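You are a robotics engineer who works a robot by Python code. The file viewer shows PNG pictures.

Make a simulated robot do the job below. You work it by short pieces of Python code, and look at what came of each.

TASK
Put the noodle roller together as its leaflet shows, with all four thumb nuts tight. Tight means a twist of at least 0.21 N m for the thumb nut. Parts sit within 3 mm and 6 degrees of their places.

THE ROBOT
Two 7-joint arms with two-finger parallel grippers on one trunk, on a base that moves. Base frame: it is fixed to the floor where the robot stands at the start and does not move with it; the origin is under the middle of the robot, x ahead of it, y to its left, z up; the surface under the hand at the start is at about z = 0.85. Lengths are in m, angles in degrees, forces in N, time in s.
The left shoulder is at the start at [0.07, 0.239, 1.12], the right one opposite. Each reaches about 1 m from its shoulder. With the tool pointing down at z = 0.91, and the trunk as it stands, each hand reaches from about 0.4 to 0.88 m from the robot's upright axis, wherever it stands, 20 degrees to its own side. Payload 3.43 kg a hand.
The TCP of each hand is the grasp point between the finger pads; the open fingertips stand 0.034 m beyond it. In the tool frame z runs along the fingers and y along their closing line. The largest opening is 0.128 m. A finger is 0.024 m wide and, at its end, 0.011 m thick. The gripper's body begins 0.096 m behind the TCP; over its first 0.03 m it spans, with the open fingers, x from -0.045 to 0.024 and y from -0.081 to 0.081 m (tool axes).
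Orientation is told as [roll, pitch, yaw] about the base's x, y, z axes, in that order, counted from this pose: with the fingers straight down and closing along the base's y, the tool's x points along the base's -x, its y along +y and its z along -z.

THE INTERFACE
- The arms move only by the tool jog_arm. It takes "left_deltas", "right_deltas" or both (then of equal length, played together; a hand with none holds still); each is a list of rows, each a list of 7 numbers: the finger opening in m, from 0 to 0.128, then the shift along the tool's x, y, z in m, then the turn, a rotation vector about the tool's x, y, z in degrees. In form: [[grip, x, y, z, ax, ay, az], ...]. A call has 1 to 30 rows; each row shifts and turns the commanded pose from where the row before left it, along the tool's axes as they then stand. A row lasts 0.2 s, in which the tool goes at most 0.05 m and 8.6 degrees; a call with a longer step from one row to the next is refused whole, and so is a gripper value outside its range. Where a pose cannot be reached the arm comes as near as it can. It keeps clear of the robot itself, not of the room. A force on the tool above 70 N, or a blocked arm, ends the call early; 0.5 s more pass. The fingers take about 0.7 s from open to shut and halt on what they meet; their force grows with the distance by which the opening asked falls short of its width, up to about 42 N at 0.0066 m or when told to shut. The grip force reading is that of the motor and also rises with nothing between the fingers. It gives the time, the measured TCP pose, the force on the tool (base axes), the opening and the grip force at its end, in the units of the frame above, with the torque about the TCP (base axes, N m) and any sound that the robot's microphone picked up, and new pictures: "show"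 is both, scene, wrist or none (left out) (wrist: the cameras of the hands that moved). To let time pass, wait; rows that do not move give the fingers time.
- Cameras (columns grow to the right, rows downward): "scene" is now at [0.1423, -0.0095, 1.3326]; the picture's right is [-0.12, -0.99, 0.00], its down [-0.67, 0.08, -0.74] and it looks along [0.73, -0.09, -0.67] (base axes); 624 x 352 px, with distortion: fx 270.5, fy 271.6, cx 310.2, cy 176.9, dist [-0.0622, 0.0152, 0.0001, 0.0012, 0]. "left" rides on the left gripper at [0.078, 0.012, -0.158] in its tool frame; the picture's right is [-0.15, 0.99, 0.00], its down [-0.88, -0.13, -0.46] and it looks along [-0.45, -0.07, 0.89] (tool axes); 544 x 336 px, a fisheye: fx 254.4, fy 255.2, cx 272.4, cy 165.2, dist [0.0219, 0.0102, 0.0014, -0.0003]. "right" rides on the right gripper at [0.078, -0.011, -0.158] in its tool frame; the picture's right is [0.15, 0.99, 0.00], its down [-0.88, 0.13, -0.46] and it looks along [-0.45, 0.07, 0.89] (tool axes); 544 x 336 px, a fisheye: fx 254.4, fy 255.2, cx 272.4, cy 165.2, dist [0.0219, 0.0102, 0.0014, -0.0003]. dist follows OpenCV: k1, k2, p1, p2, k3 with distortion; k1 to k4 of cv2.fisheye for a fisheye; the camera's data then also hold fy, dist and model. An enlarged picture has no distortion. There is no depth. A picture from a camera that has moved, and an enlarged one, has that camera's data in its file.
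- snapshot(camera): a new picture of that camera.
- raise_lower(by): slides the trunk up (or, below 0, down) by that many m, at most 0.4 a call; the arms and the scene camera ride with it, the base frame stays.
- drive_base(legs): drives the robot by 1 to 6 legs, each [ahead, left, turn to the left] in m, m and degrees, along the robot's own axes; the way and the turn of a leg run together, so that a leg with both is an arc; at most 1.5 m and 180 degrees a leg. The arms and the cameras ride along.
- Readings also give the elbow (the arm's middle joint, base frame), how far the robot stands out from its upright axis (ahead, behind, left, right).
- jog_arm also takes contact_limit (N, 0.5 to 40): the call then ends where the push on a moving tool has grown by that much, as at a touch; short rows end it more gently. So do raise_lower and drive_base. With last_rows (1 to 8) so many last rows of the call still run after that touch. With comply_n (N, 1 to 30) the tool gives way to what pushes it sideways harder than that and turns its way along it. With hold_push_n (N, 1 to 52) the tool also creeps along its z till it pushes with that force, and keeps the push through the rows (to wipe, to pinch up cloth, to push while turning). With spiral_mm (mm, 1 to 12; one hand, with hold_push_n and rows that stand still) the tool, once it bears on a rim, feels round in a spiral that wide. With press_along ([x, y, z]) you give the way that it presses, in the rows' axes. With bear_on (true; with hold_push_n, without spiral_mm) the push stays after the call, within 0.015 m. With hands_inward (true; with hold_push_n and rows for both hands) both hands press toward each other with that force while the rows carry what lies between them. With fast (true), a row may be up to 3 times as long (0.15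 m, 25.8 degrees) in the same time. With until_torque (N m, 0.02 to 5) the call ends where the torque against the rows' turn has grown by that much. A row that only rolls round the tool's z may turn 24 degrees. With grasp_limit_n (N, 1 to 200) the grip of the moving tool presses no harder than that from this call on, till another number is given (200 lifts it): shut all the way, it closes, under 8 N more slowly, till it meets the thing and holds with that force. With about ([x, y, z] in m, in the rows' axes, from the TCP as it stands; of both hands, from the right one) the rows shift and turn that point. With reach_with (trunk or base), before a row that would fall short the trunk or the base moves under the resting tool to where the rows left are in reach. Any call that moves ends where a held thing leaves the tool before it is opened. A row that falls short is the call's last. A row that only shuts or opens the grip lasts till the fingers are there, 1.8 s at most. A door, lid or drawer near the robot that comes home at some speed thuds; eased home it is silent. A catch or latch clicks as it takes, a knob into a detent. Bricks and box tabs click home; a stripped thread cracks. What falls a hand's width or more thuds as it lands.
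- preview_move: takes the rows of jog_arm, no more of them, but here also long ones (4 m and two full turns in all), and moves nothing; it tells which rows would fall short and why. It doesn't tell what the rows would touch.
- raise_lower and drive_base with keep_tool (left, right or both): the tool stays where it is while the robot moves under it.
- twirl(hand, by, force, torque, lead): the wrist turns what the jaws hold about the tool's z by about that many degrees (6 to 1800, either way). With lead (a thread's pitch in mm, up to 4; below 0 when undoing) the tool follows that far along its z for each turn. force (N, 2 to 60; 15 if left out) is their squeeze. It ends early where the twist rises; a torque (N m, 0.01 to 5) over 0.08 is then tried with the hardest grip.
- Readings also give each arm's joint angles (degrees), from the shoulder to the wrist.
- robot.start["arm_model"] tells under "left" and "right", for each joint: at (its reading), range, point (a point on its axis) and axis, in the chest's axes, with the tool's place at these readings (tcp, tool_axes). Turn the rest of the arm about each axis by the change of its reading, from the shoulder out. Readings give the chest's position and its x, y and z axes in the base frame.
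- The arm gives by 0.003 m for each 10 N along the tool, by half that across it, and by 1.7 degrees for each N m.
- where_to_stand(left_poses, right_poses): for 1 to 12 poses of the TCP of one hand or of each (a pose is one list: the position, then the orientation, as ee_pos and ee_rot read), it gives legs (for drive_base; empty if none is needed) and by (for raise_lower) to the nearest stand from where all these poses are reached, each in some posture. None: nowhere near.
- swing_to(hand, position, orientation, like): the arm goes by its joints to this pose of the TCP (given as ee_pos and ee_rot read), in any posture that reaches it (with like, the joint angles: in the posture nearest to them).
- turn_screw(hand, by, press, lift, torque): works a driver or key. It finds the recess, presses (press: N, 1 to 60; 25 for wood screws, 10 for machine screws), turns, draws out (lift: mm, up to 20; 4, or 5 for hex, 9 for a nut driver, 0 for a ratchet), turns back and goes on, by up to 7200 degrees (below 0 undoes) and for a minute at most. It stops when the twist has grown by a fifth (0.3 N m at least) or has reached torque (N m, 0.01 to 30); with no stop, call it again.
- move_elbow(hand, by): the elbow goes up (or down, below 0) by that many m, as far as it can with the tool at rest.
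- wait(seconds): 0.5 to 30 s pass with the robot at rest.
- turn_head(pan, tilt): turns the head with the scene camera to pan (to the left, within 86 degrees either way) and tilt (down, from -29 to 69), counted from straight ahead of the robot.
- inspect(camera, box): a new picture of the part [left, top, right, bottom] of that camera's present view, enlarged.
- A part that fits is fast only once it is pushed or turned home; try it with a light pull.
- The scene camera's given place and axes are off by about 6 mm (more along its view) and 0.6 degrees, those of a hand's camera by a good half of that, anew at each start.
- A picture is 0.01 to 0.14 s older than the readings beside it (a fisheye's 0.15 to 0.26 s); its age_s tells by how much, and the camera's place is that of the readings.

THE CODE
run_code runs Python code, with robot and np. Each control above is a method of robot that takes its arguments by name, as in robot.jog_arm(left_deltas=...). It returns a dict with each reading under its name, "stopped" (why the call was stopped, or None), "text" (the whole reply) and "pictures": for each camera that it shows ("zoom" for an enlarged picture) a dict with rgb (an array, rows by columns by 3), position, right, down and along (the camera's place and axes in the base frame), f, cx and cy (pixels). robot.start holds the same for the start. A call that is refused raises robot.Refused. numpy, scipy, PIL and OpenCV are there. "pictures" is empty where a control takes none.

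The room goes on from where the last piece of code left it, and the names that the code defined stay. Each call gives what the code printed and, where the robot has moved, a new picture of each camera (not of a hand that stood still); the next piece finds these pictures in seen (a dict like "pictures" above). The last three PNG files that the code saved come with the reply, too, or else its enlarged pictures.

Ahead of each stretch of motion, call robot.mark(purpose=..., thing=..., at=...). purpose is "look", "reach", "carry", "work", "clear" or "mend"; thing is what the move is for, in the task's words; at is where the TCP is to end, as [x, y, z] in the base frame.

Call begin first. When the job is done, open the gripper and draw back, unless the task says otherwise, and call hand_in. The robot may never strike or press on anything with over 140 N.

Request:
begin()

```text
The code runs in /workdir/runs/start0.
clock: 0.0
left_ee_pos: [0.5692, 0.3621, 1.1678]
left_ee_rot: [0.0, 0.1, 0.0]
left_force: [0.2, 0.3, -0.3]
left_ft_torque: [0.02, -0.02, -0.01]
left_opening: 0.1282
left_gripper_force: 0.0
left_joint angles: [-29.6, 139.2, 38.5, 91.3, 131.1, -87.2, 29.2]
left_elbow: [0.2591, 0.5057, 1.403]
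right_ee_pos: [0.4381, -0.0592, 1.1661]
right_ee_rot: [0.0, 0.1, 0.0]
right_force: [0.8, -0.2, -0.3]
right_ft_torque: [-0.02, -0.01, -0.02]
right_opening: 0.1279
right_gripper_force: 0.0
right_joint angles: [105.8, 19.9, -60.9, 110.7, -61.6, 115.0, -78.9]
right_elbow: [0.4634, -0.3586, 1.2465]
trunk travel left (down, up): [-0.6, 0.34]
robot x, y, heading: [0.0025, -0.0023, -0.0]
stands out: [0.624, 0.299, 0.593, 0.434]
chest position: [0.0046, 0.0, 1.1191]
chest axes: [[1.0, 0.0, -0.0038], [0.0, 1.0, -0.001], [0.0038, 0.001, 1.0]]
head pan, tilt: [-7.0, 42.1]
at 0 s; pictures: scene, right, left
```

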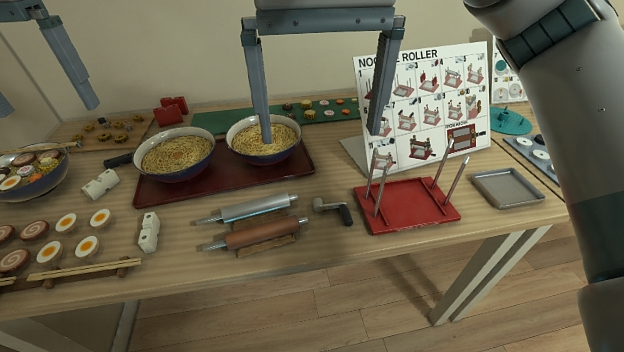

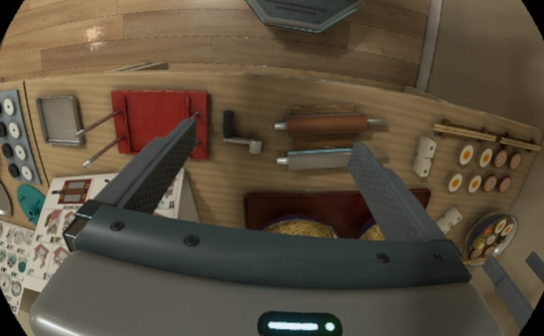

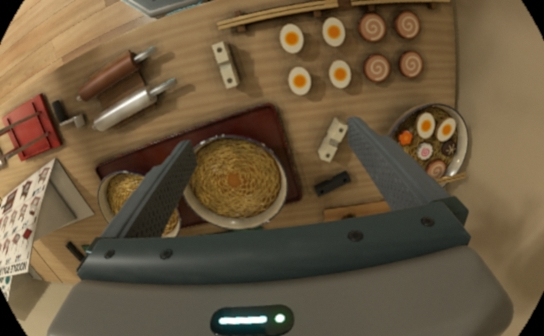

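```python
from PIL import Image
import cv2
def zoom(cam, box, name):
    r = robot.inspect(camera=cam, box=box)
    p = r['pictures']['zoom']
    Image.fromarray(p['rgb']).save(name)
    return p
z1=zoom('scene',[345,35,505,175],'z1.png')
print(z1['rgb'].shape, {k:v for k,v in z1.items() if k!='rgb'})
print(robot.start.keys())
print(robot.start['arm_model'])
for c in robot.start['pictures']:
    print(c,{k:v for k,v in robot.start['pictures'][c].items() if k!='rgb'})
```

```text
(350, 624, 3) {'position': array([ 0.1423, -0.0095,  1.3326]), 'right': array([-0.1226, -0.9925,  0.0014]), 'down': array([-0.6686,  0.0815, -0.7391]), 'along': array([ 0.7334, -0.0915, -0.6736]), 'f': 651.4, 'cx': 25.9, 'cy': 354.6, 'age_s': 0.027}
dict_keys(['stopped', 'text', 'clock', 'left_ee_pos', 'left_ee_rot', 'left_force', 'left_ft_torque', 'left_opening', 'left_gripper_force', 'left_joint angles', 'left_elbow', 'right_ee_pos', 'right_ee_rot', 'right_force', 'right_ft_torque', 'right_opening', 'right_gripper_force', 'right_joint angles', 'right_elbow', 'trunk travel left (down, up)', 'robot x, y, heading', 'stands out', 'chest position', 'chest axes', 'head pan, tilt', 'pictures', 'arm_model'])
{'left': {'at': [-29.56, 139.19, 38.52, 91.29, 131.07, -87.16, 29.16], 'range': [[-66.0, 170.0], [-23.0, 147.0], [-147.0, 147.0], [2.0, 144.0], [-164.0, 164.0], [-115.0, 115.0], [-172.0, 172.0]], 'point': [[0.0657, 0.1622, 0.0008], [0.0657, 0.2384, 0.0008], [0.1134, 0.3223, 0.0857], [0.2534, 0.5027, 0.2828], [0.3601, 0.4713, 0.2996], [0.5599, 0.3601, 0.2896], [0.5603, 0.3601, 0.2346]], 'axis': [[0.0, -1.0, -0.001], [0.8718, 0.0005, -0.4899], [-0.3708, -0.6529, -0.6605], [0.2924, 0.5929, -0.7503], [-0.8729, 0.486, 0.0438], [-0.4866, -0.8736, -0.0044], [-0.0071, -0.0011, 1.0]], 'slides': [False, False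, False, False, False, False, False], 'tcp': [0.5616, 0.3603, 0.0536], 'tool_axes': [[-1.0, -0.0008, -0.0071], [-0.0008, 1.0, 0.0011], [0.0071, 0.0011, -1.0]]}, 'right': {'at': [105.77, 19.89, -60.9, 110.71, -61.6, 115.04, -78.88], 'range': [[-66.0, 170.0], [-23.0, 147.0], [-147.0, 147.0], [2.0, 144.0], [-164.0, 164.0], [-115.0, 115.0], [-172.0, 172.0]], 'point': [[0.0657, -0.1644, 0.0005], [0.0657, -0.2405, 0.0004], [0.1819, -0.2843, 0.0336], [0.4579, -0.3596, 0.1292], [0.4682, -0.2648, 0.189], [0.4275, -0.0614, 0.2859], [0.4278, -0.0614, 0.2309]], 'axis': [[0.0, -1.0, -0.001], [0.2755, 0.0009, -0.9613], [0.904, -0.3404, 0.2587], [-0.3998, -0.4581, 0.7939], [-0.1777, 0.8885, 0.4232], [-0.9811, -0.1932, -0.0064], [0.0063, 0.0011, -1.0]], 'slides': [False, False, False, False, False, False, False], 'tcp': [0.429, -0.0612, 0.0499], 'tool_axes': [[-1.0, -0.0004, -0.0063], [-0.0004, 1.0, 0.0011], [0.0063, 0.0011, -1.0]]}}
scene {'position': array([ 0.1423, -0.0095,  1.3326]), 'right': array([-0.1226, -0.9925,  0.0014]), 'down': array([-0.6686,  0.0815, -0.7391]), 'along': array([ 0.7334, -0.0915, -0.6736]), 'f': 270.5, 'cx': 310.2, 'cy': 176.9, 'fy': 271.6, 'dist': array([-0.0622,  0.0152,  0.0001,  0.0012,  0.    ]), 'model': 'radial', 'age_s': 0.027}
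right {'position': array([ 0.3595, -0.0707,  1.3239]), 'right': array([-0.1476,  0.9891, -0.0012]), 'down': array([0.881 , 0.132 , 0.4543]), 'along': array([ 0.4495,  0.0659, -0.8909]), 'f': 254.4, 'cx': 272.4, 'cy': 165.2, 'fy': 255.2, 'dist': array([ 0.0219,  0.0102,  0.0014, -0.0003]), 'model': 'fisheye', 'age_s': 0.25}
left {'position': array([0.4923, 0.3744, 1.327 ]), 'right': array([ 0.1458,  0.9893, -0.0011]), 'down': array([ 0.881 , -0.1293,  0.455 ]), 'along': array([ 0.4501, -0.0673, -0.8904]), 'f': 254.4, 'cx': 272.4, 'cy': 165.2, 'fy': 255.2, 'dist': array([ 0.0219,  0.0102,  0.0014, -0.0003]), 'model': 'fisheye', 'age_s': 0.208}
at 0 s; pictures: z1.png
```

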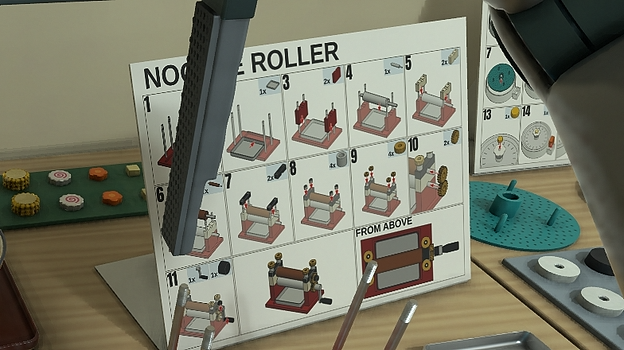

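```python
def zs(cam, box, name, s=2):
    r = robot.inspect(camera=cam, box=box)
    p = r['pictures']['zoom']
    im=Image.fromarray(p['rgb'])
    im=im.resize((im.width*s,im.height*s),Image.LANCZOS)
    im.save(name)
    return p
zs('scene',[355,50,425,100],'a.png')
zs('scene',[415,45,495,95],'b.png')
zs('scene',[415,85,495,135],'c.png')
```

```text
at 0 s; pictures: a.png, b.png, c.png
```

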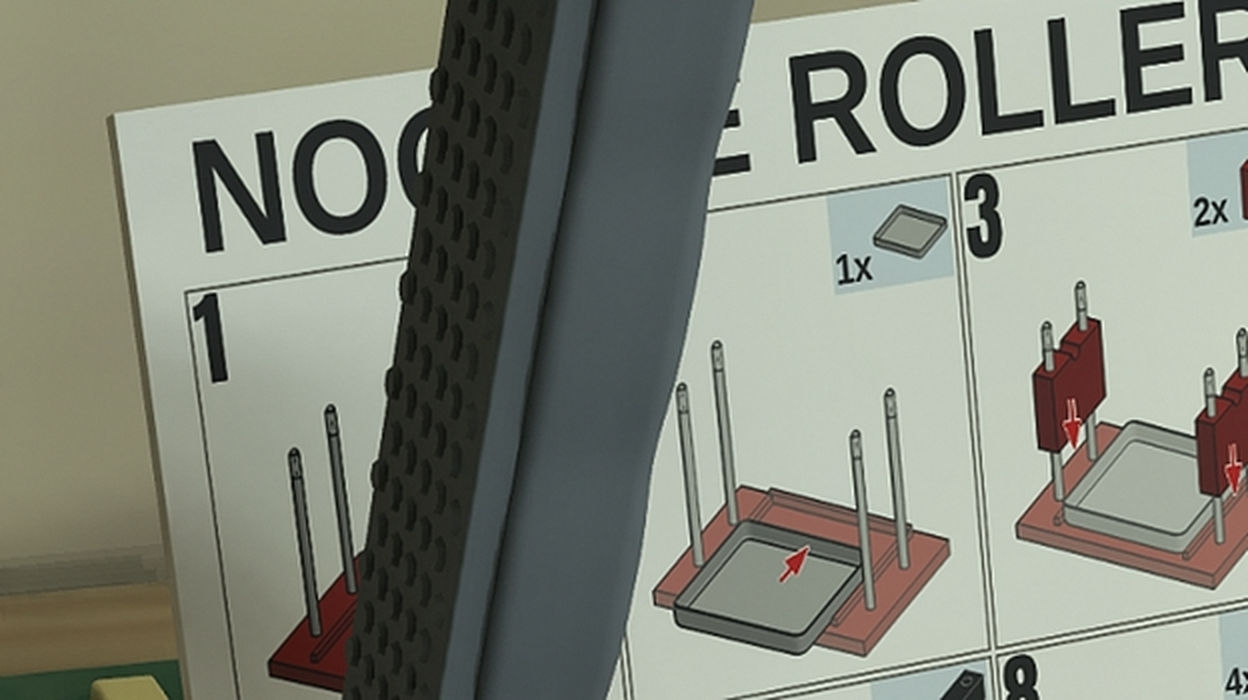

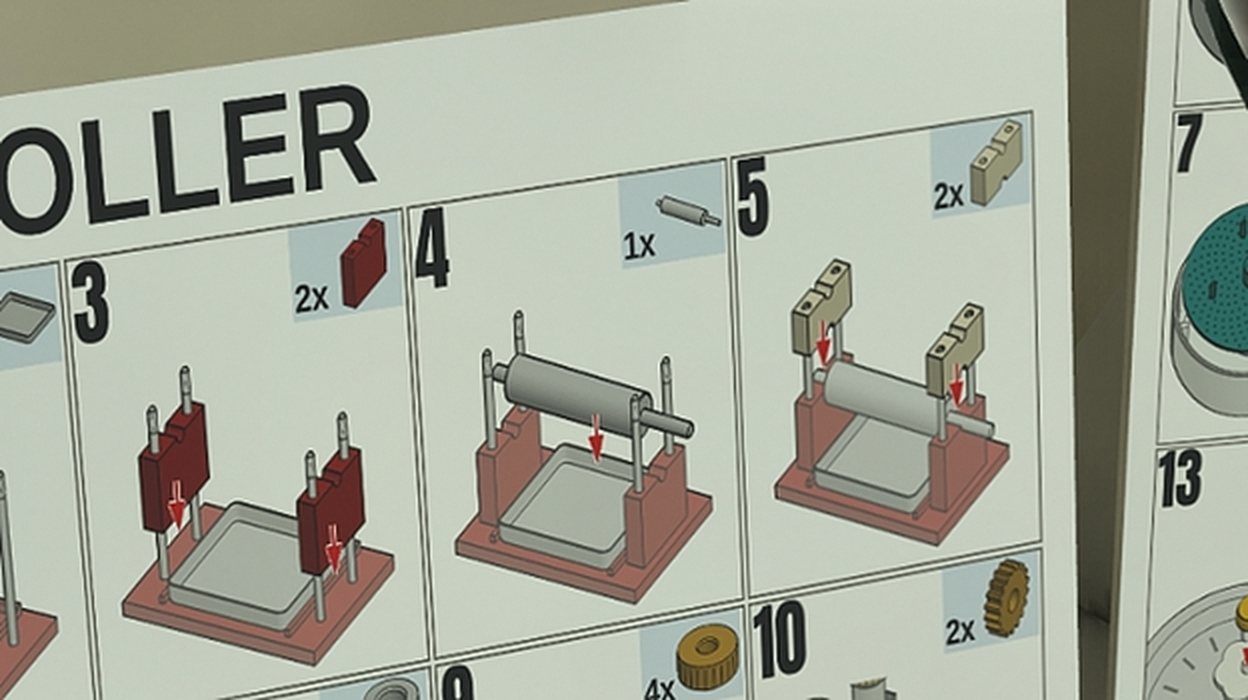

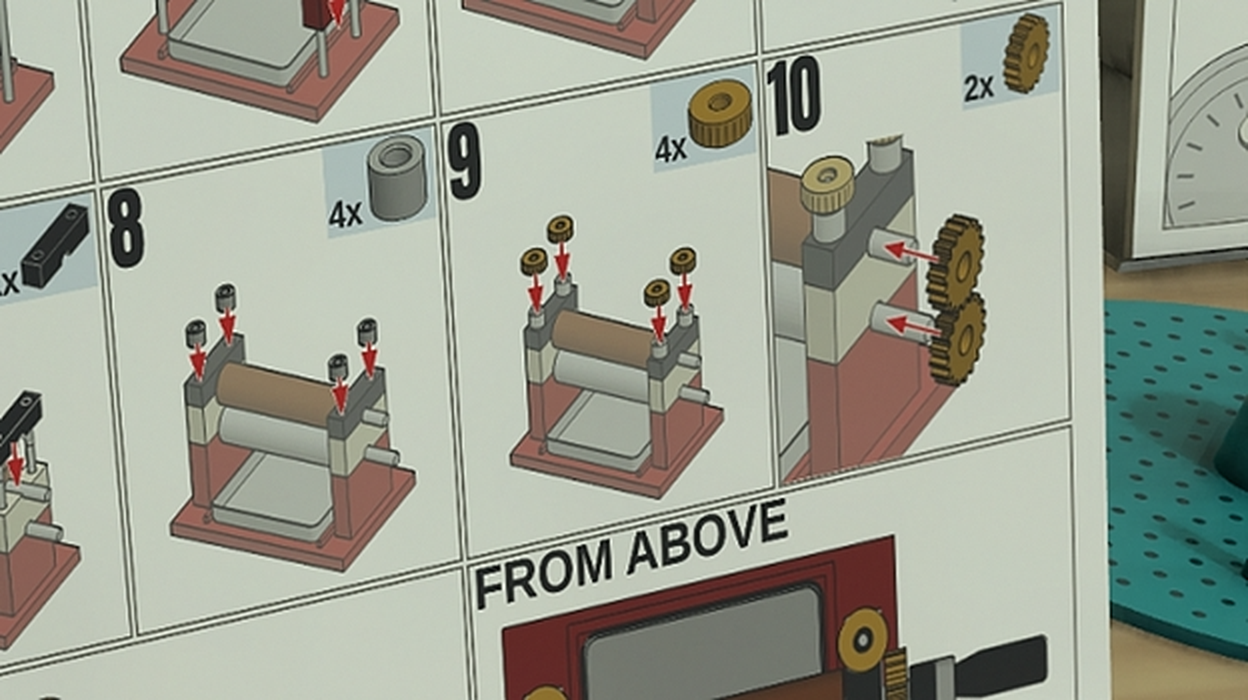

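```python
zs('scene',[360,90,440,140],'a.png')
zs('scene',[360,130,445,180],'b.png')
zs('scene',[425,115,505,165],'c.png')
```

```text
at 0 s; pictures: a.png, b.png, c.png
```

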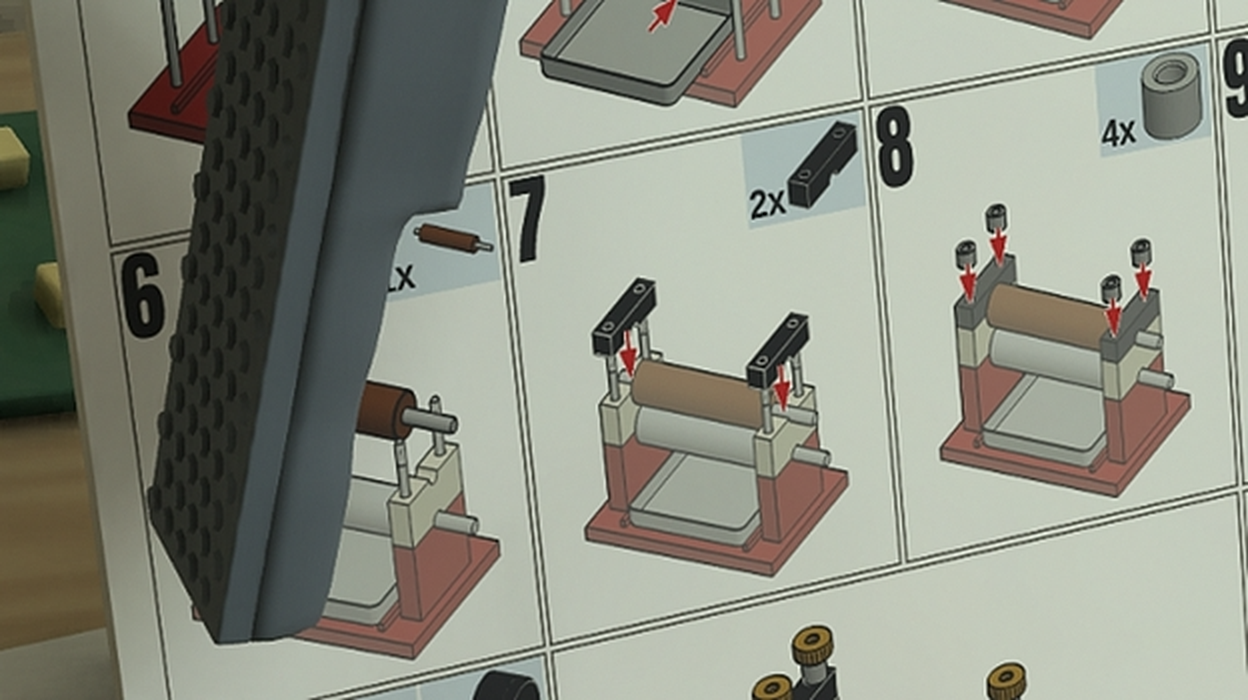

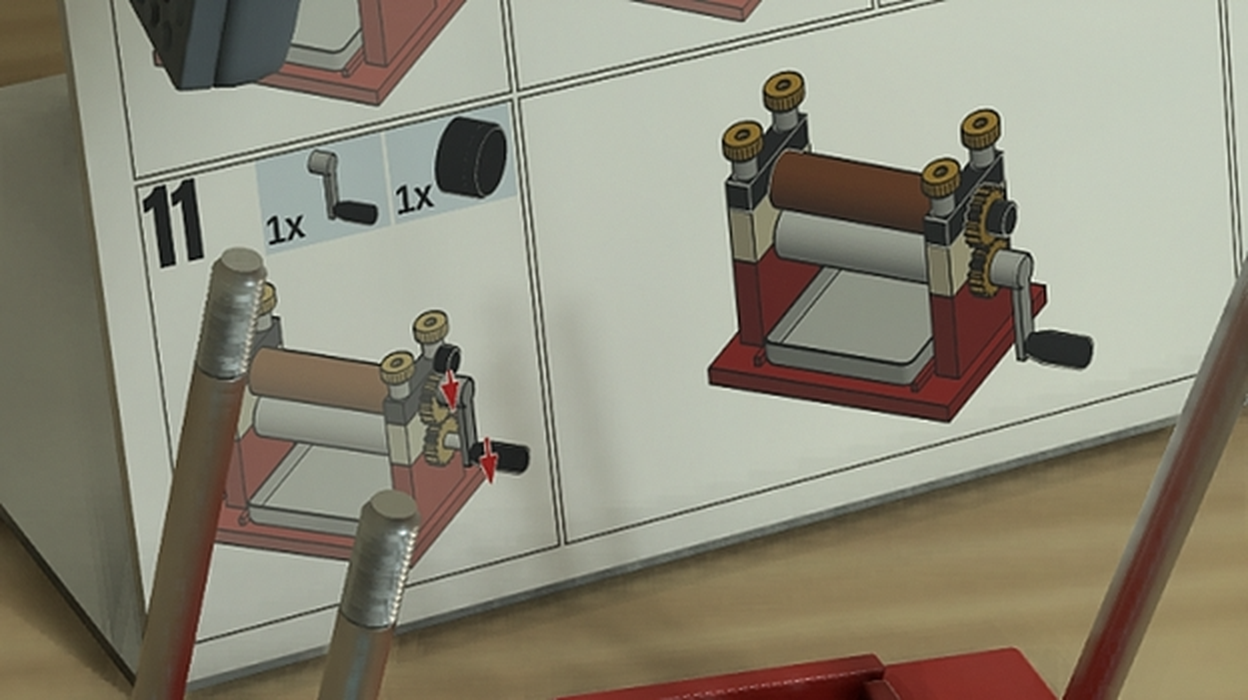

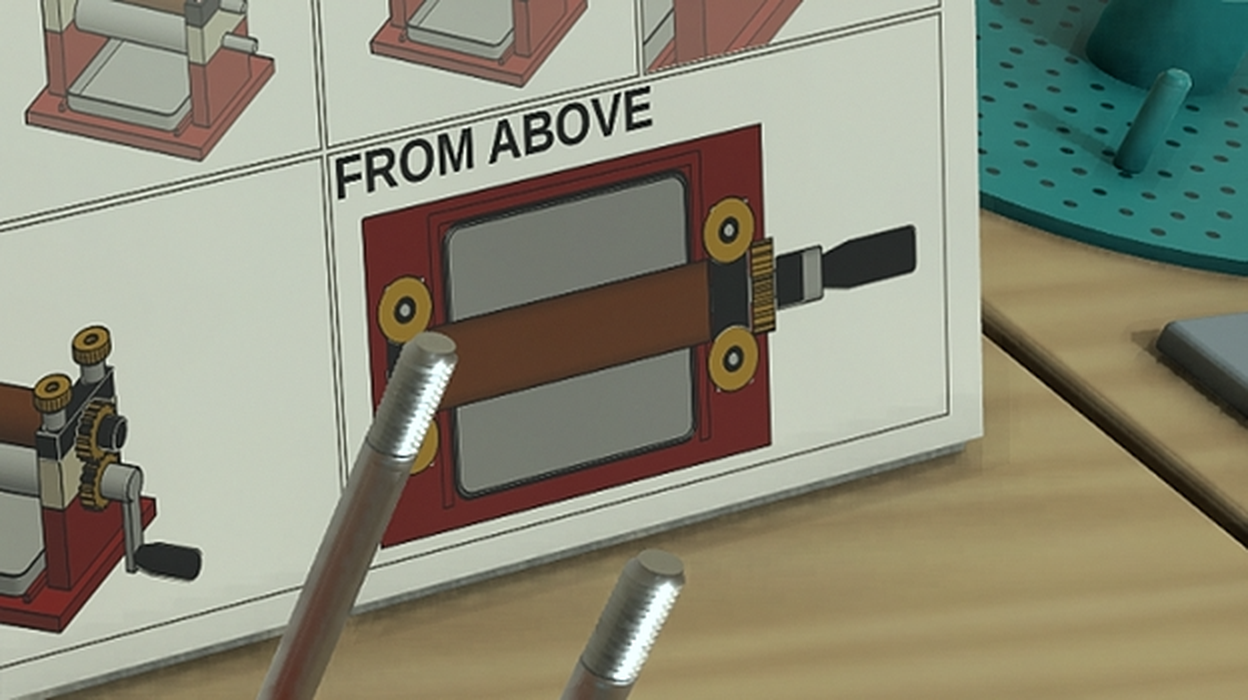

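```python
zs('scene',[40,90,200,180],'a.png')
zs('scene',[180,80,380,180],'b.png')
zs('scene',[330,140,560,260],'c.png')
```

```text
at 0 s; pictures: a.png, b.png, c.png
```

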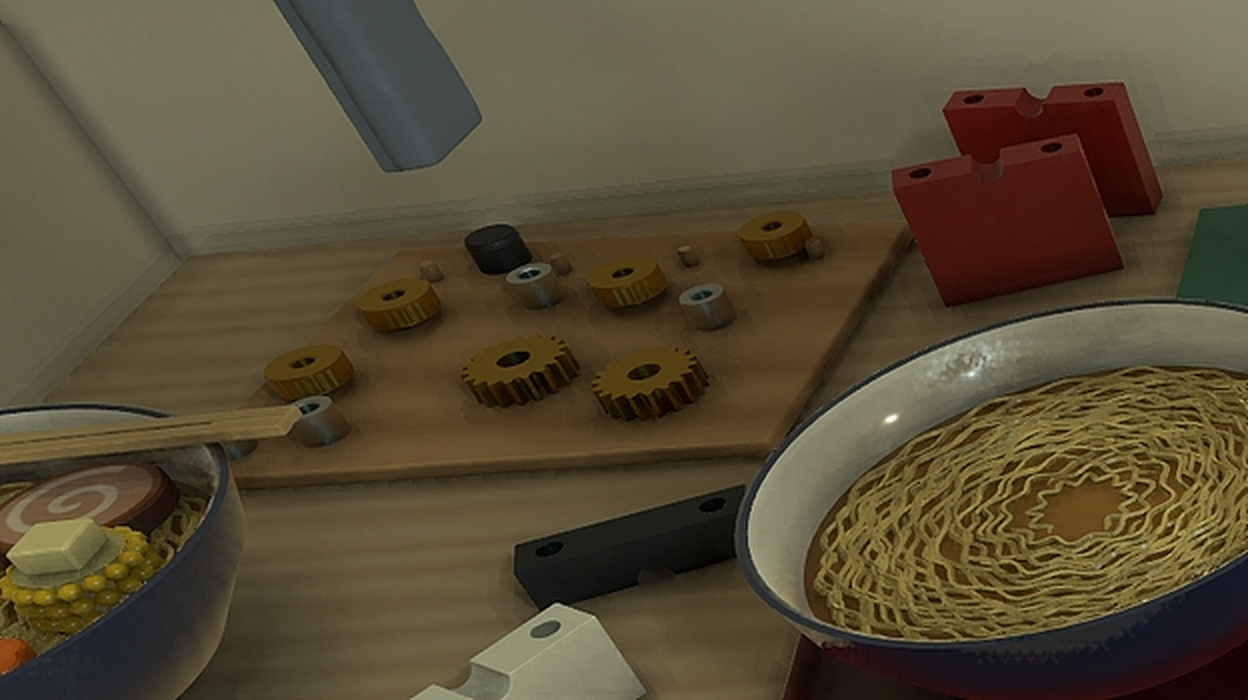

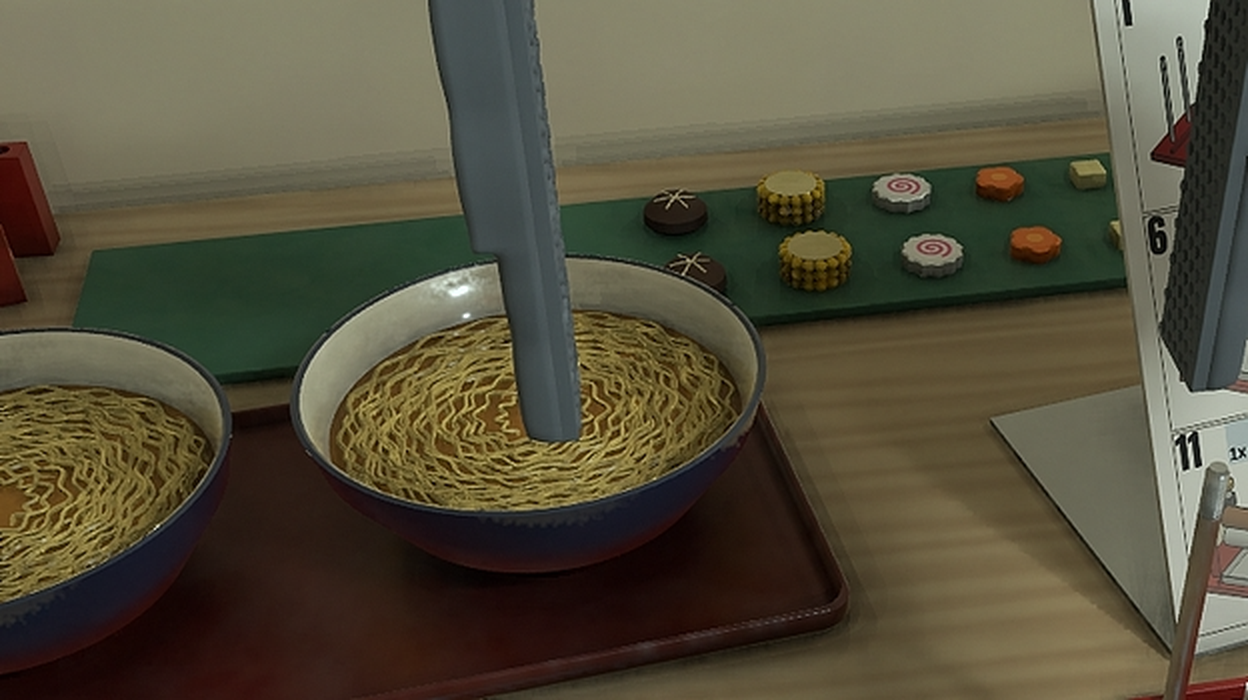

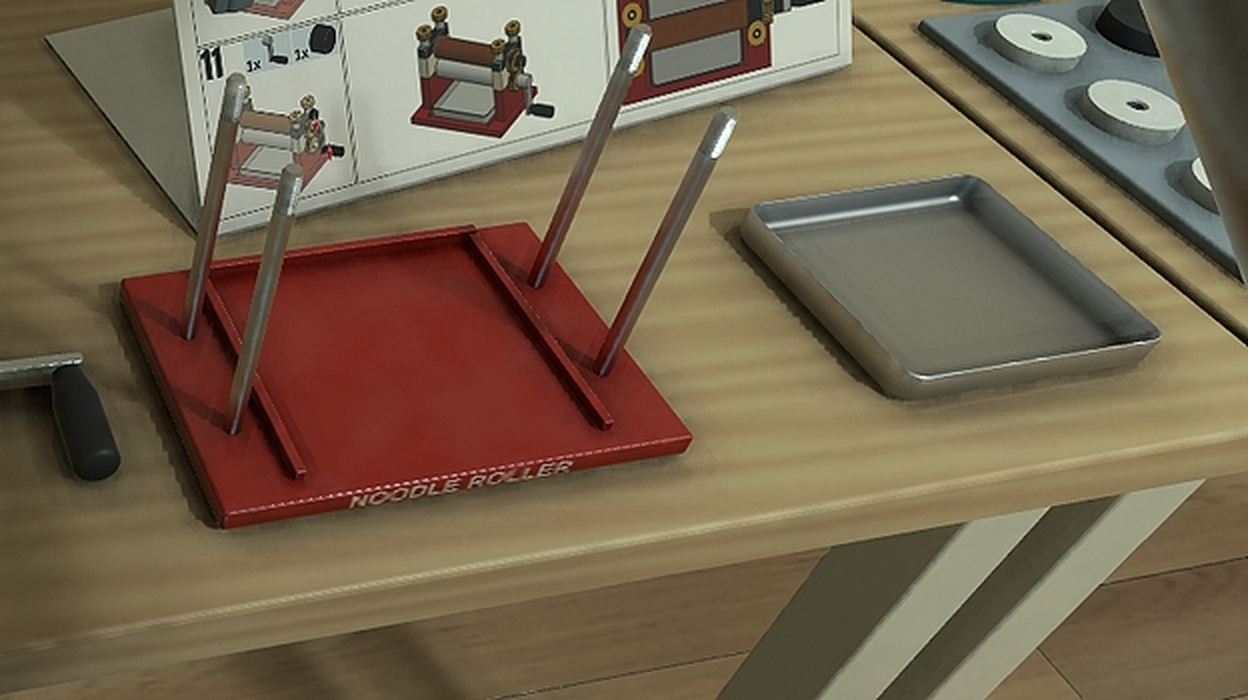

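```python
zs('scene',[185,180,365,270],'a.png')
zs('scene',[60,160,200,260],'b.png')
zs('left',[280,90,400,240],'c.png')
```

```text
at 0 s; pictures: a.png, b.png, c.png
```

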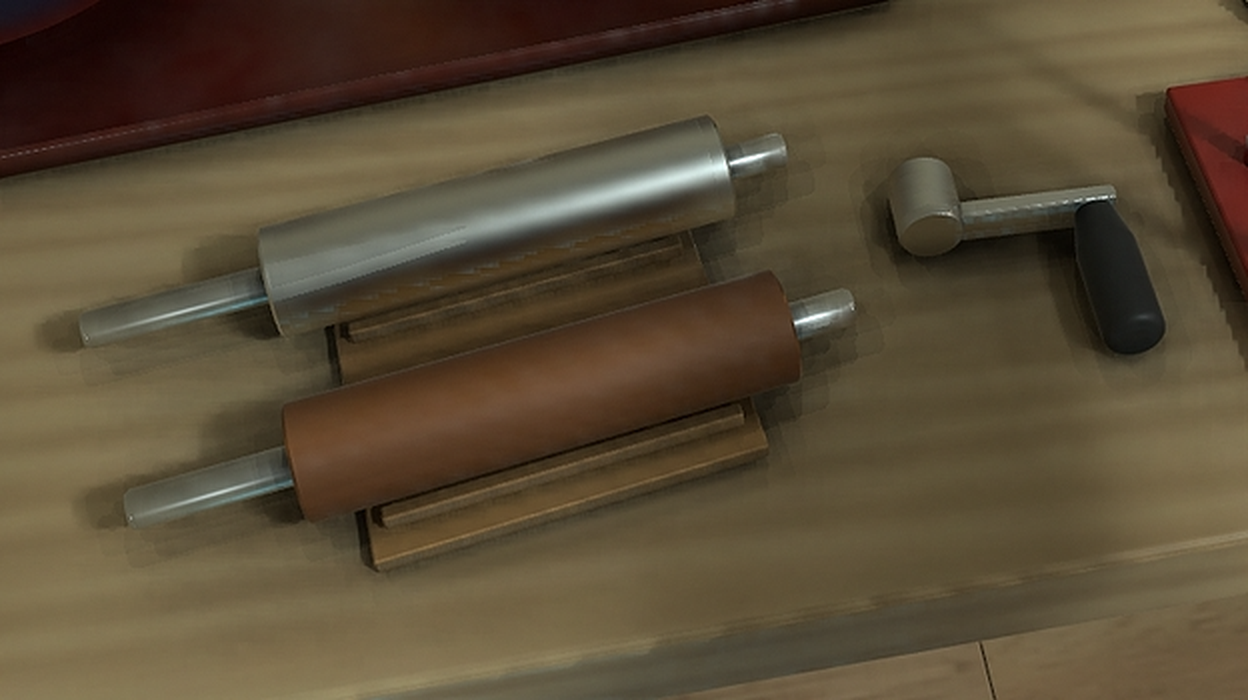

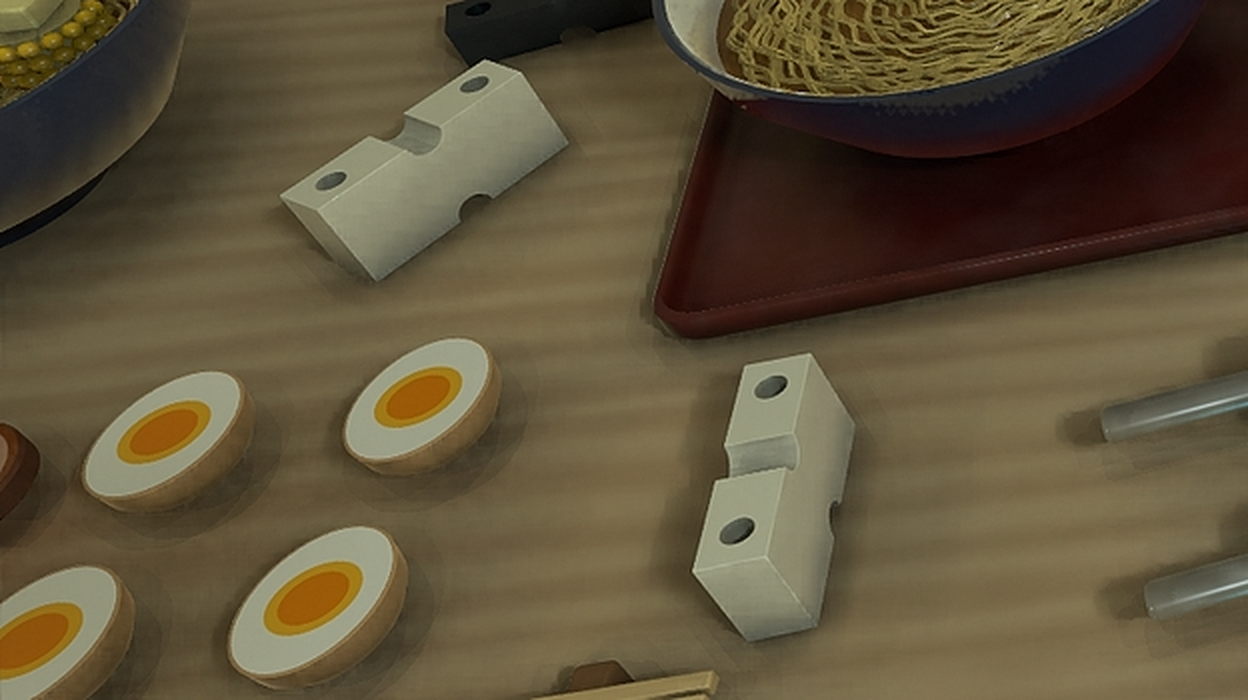

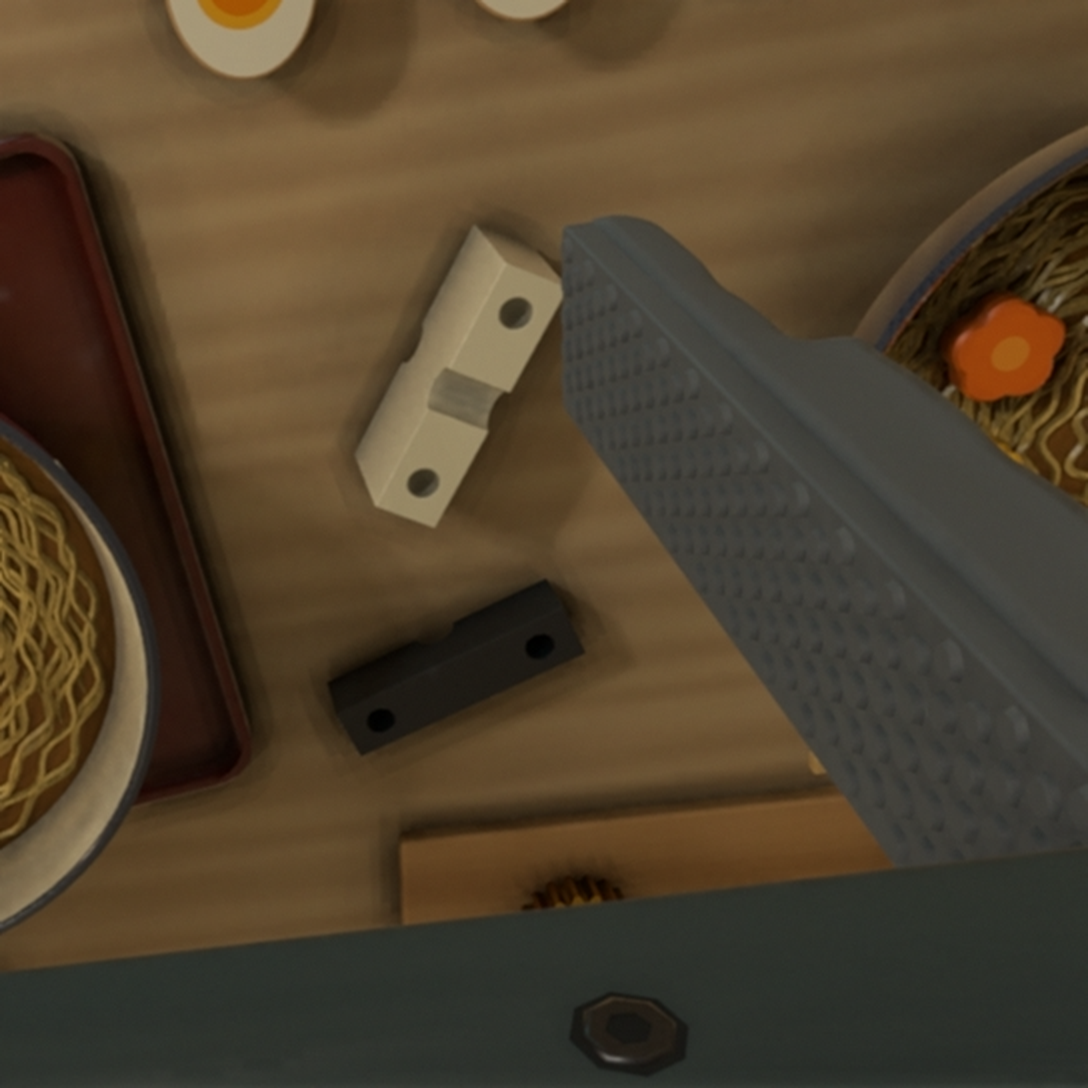

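```python
zs('left',[0,150,150,300],'a.png')
zs('right',[20,60,230,190],'b.png')
zs('right',[200,80,410,200],'c.png')
```

```text
at 0 s; pictures: a.png, b.png, c.png
```

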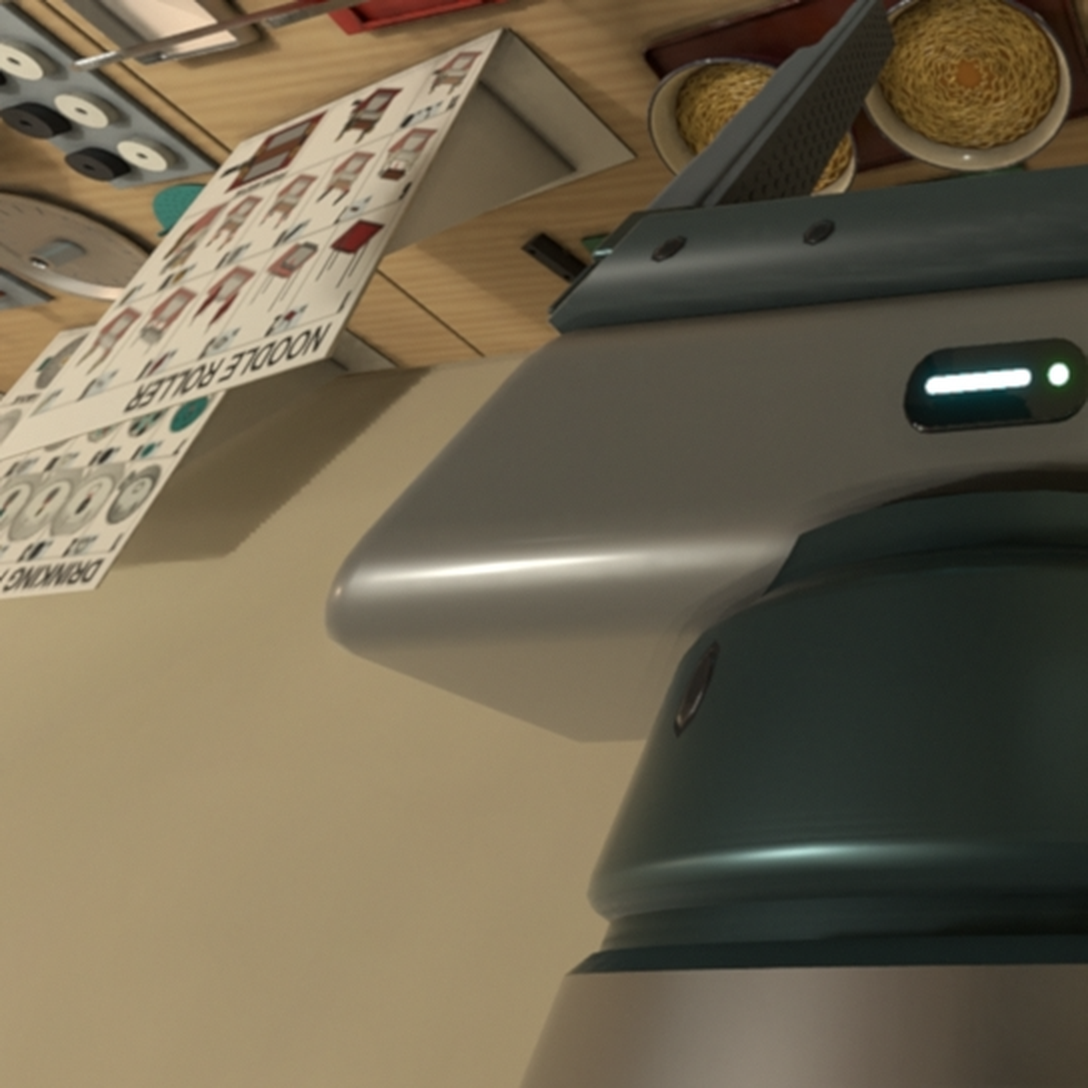

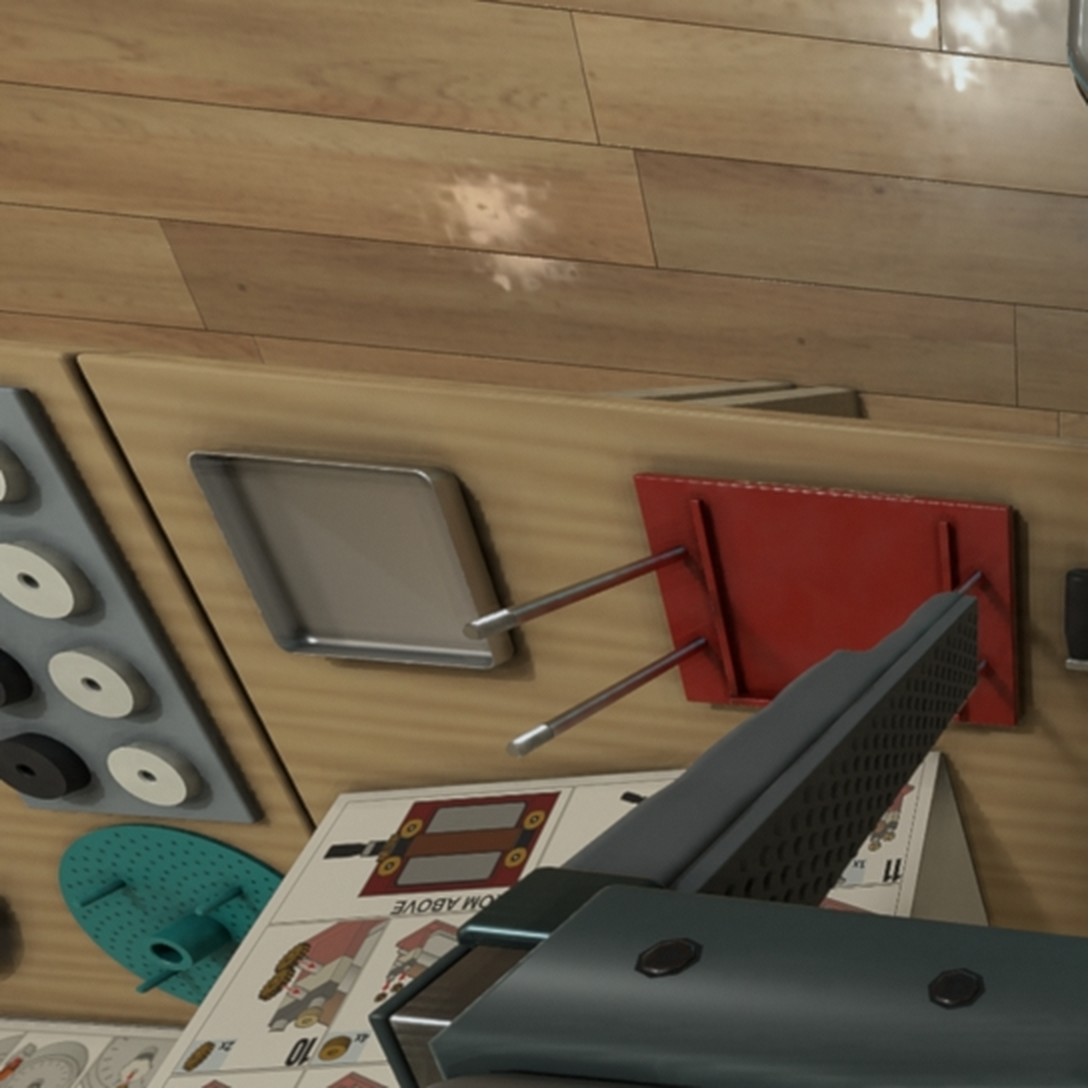

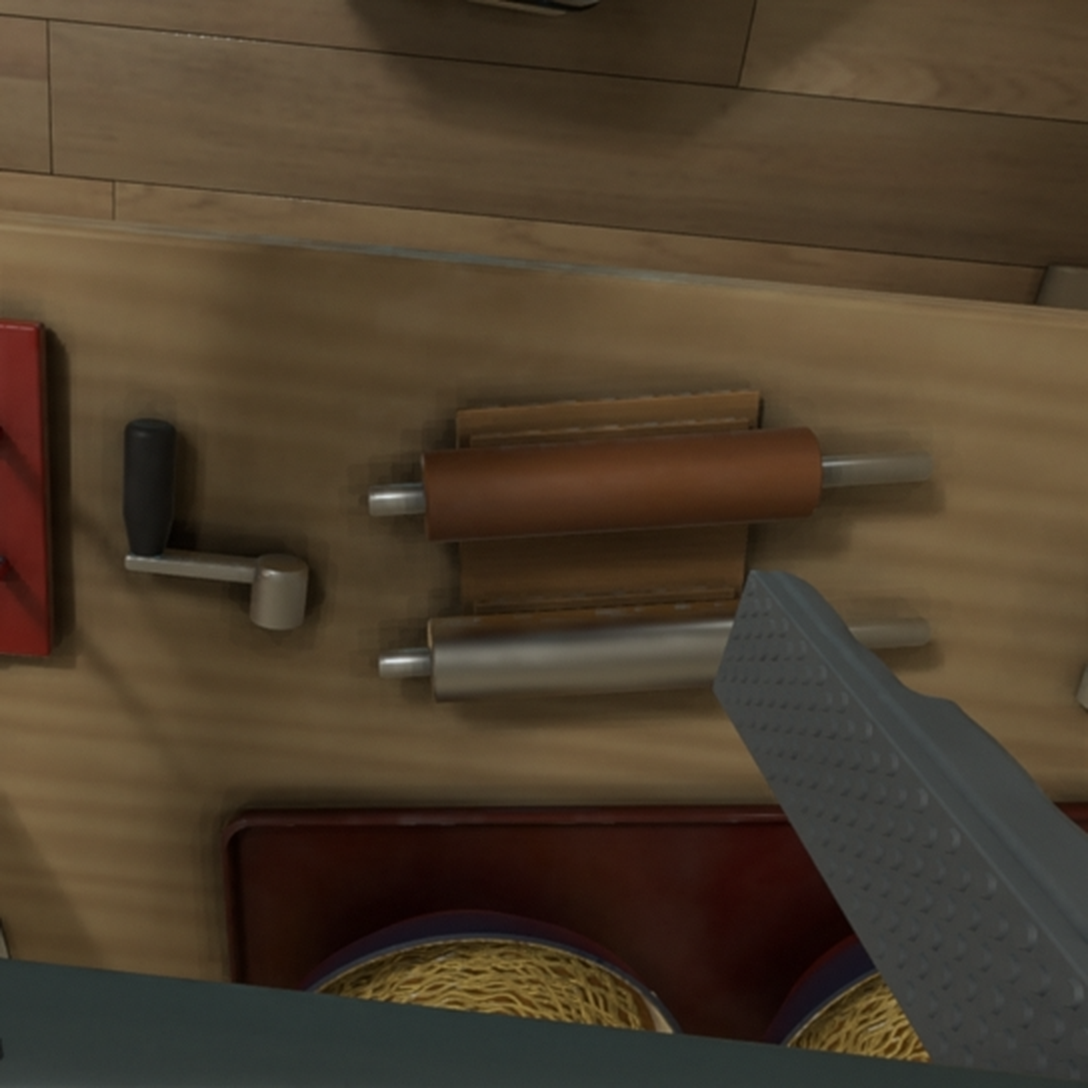

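```python
from scipy.spatial.transform import Rotation as Rot
from scipy.optimize import least_squares
np.set_printoptions(precision=4,suppress=True,linewidth=150)
def camR(p): 
    R=np.array([p['right'],p['down'],p['along']],float).T
    u,s,vt=np.linalg.svd(R); return u@vt
def rayc(p,u,v):
    m=p.get('model',None)
    K=np.array([[p['f'],0,p['cx']],[0,p.get('fy',p['f']),p['cy']],[0,0,1.]])
    pt=np.array([[[u,v]]],float)
    if m=='fisheye':
        xd=(u-K[0,2])/K[0,0]; yd=(v-K[1,2])/K[1,1]; td=np.hypot(xd,yd); k=p['dist']; t=td
        for _ in range(20):
            f=t*(1+k[0]*t**2+k[1]*t**4+k[2]*t**6+k[3]*t**8)-td
            df=1+3*k[0]*t**2+5*k[1]*t**4+7*k[2]*t**6+9*k[3]*t**8
            t-=f/df
        s=np.sin(t)/max(td,1e-9); return np.array([xd*s,yd*s,np.cos(t)])
    elif m=='radial': x,y=cv2.undistortPoints(pt,K,np.array(p['dist']))[0,0]
    else: x,y=(u-K[0,2])/K[0,0],(v-K[1,2])/K[1,1]
    d=np.array([x,y,1.]); return d/np.linalg.norm(d)
def ray(p,u,v): return camR(p)@rayc(p,u,v)
def atz(p,u,v,z):
    d=ray(p,u,v); o=np.array(p['position']); return o+d*(z-o[2])/d[2]
def projc(p,X):
    X=np.atleast_2d(X); m=p.get('model',None); fy=p.get('fy',p['f'])
    if m=='fisheye':
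        r=np.hypot(X[:,0],X[:,1]); t=np.arctan2(r,X[:,2]); k=p['dist']
        td=t*(1+k[0]*t**2+k[1]*t**4+k[2]*t**6+k[3]*t**8); s=td/np.maximum(r,1e-12)
        return np.c_[p['f']*X[:,0]*s+p['cx'],fy*X[:,1]*s+p['cy']]
    x=X[:,0]/X[:,2]; y=X[:,1]/X[:,2]
    if m=='radial':
        k1,k2,p1,p2,k3=p['dist']; r2=x*x+y*y; c=1+k1*r2+k2*r2**2+k3*r2**3
        x,y=x*c+2*p1*x*y+p2*(r2+2*x*x), y*c+p1*(r2+2*y*y)+2*p2*x*y
    return np.c_[p['f']*x+p['cx'],fy*y+p['cy']]
def proj(p,X): return projc(p,(np.atleast_2d(X)-np.array(p['position']))@camR(p))
def tri(obs):
    A=np.zeros((3,3)); b=np.zeros(3); L=[]
    for p,u,v in obs:
        d=ray(p,u,v); o=np.array(p['position']); M=np.eye(3)-np.outer(d,d); A+=M; b+=M@o; L.append((M,o))
    X=np.linalg.solve(A,b); return X,[round(float(np.linalg.norm(M@(X-o)))*1000,1) for M,o in L]
Z={}
def zz(cam,box,key,s=2,save=True):
    r=robot.inspect(camera=cam,box=[int(b) for b in box]); p=dict(r['pictures']['zoom'])
    im=cv2.resize(p['rgb'],None,fx=s,fy=s,interpolation=cv2.INTER_CUBIC)
    p['rgb']=im; p['f']*=s; p['cx']=(p['cx']+.5)*s-.5; p['cy']=(p['cy']+.5)*s-.5
    if 'fy' in p: p['fy']*=s
    p['cam']=cam
    Z[key]=p
    if save: Image.fromarray(im).save(key+'.png')
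    return p
sA=zz('scene',[40,90,200,180],'sA',save=False)
sB=zz('scene',[330,140,560,260],'sB',save=False)
sC=zz('scene',[185,180,365,270],'sC',save=False)
sD=zz('scene',[60,160,200,260],'sD',save=False)
lA=zz('left',[280,90,400,240],'lA',save=False)
lB=zz('left',[0,150,150,300],'lB',save=False)
rA=zz('right',[20,60,230,190],'rA',save=False)
rB=zz('right',[200,80,410,200],'rB',save=False)
print({k:v for k,v in rA.items() if k!='rgb'})
print('rod tops R near',tri([(sB,724,115),(rA,470,630)]))
print('rod tops R far',tri([(sB,641,30),(rA,513,748)]))
print('rod foot R near',tri([(sB,601,372),(rA,684,550)]))
print('rod foot R far',tri([(sB,537,284),(rA,702,643)]))
print('base FR',tri([(sB,691,436),(rA,636,475)]))
print('base FL',tri([(sB,224,514),(rA,1010,507)]))
print('base BL',tri([(sB,122,279),(rA,1016,724)]))
print('base BR',tri([(sB,527,223),(rA,688,701)]))
print('cream holes',tri([(sD,330,181),(lA,515,313)]),tri([(sD,474,84),(lA,423,483)]))
print('black holes',tri([(sA,549,549),(lA,540,646)]),tri([(sA,712,505),(lA,380,720)]))
print('brown ends',tri([(sC,128,508),(rB,930,466)]),tri([(sC,854,305),(rB,370,501)]))
print('steel ends',tri([(sC,84,330),(rB,928,631)]),tri([(sC,785,149),(rB,380,664)]))
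```

```text
{'position': array([ 0.3595, -0.0707,  1.3239]), 'right': array([-0.1476,  0.9891, -0.0012]), 'down': array([0.881 , 0.132 , 0.4543]), 'along': array([ 0.4495,  0.0659, -0.8909]), 'f': 782.0, 'cx': 1220.1, 'cy': 742.1, 'age_s': 0.25, 'cam': 'right'}
rod tops R near (array([ 0.5088, -0.3607,  1.0172]), [0.3, 0.3])
rod tops R far (array([ 0.5632, -0.3573,  1.0178]), [0.6, 0.6])
rod foot R near (array([ 0.5092, -0.3621,  0.8748]), [2.1, 2.1])
rod foot R far (array([ 0.5673, -0.362 ,  0.8718]), [1.9, 1.9])
base FR (array([ 0.4703, -0.3812,  0.8756]), [2.2, 2.2])
base FL (array([ 0.4572, -0.1774,  0.8743]), [1.9, 1.9])
base BL (array([ 0.5926, -0.1697,  0.8739]), [1.5, 1.5])
base BR (array([ 0.6091, -0.3773,  0.8709]), [1.9, 1.9])
cream holes (array([0.6631, 0.4785, 0.8845]), [1.0, 1.0]) (array([0.7118, 0.4506, 0.8848]), [0.9, 0.9])
black holes (array([0.7843, 0.4885, 0.8667]), [0.8, 0.8]) (array([0.8042, 0.4358, 0.8678]), [0.6, 0.6])
brown ends (array([0.4578, 0.1646, 0.8803]), [2.2, 2.2]) (array([ 0.5032, -0.0469,  0.882 ]), [2.2, 2.2])
steel ends (array([0.5247, 0.1892, 0.88  ]), [2.4, 2.4]) (array([ 0.5729, -0.0317,  0.8813]), [2.0, 2.0])
at 0 s; pictures: 023_zoom.png, 024_zoom.png, 025_zoom.png
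```

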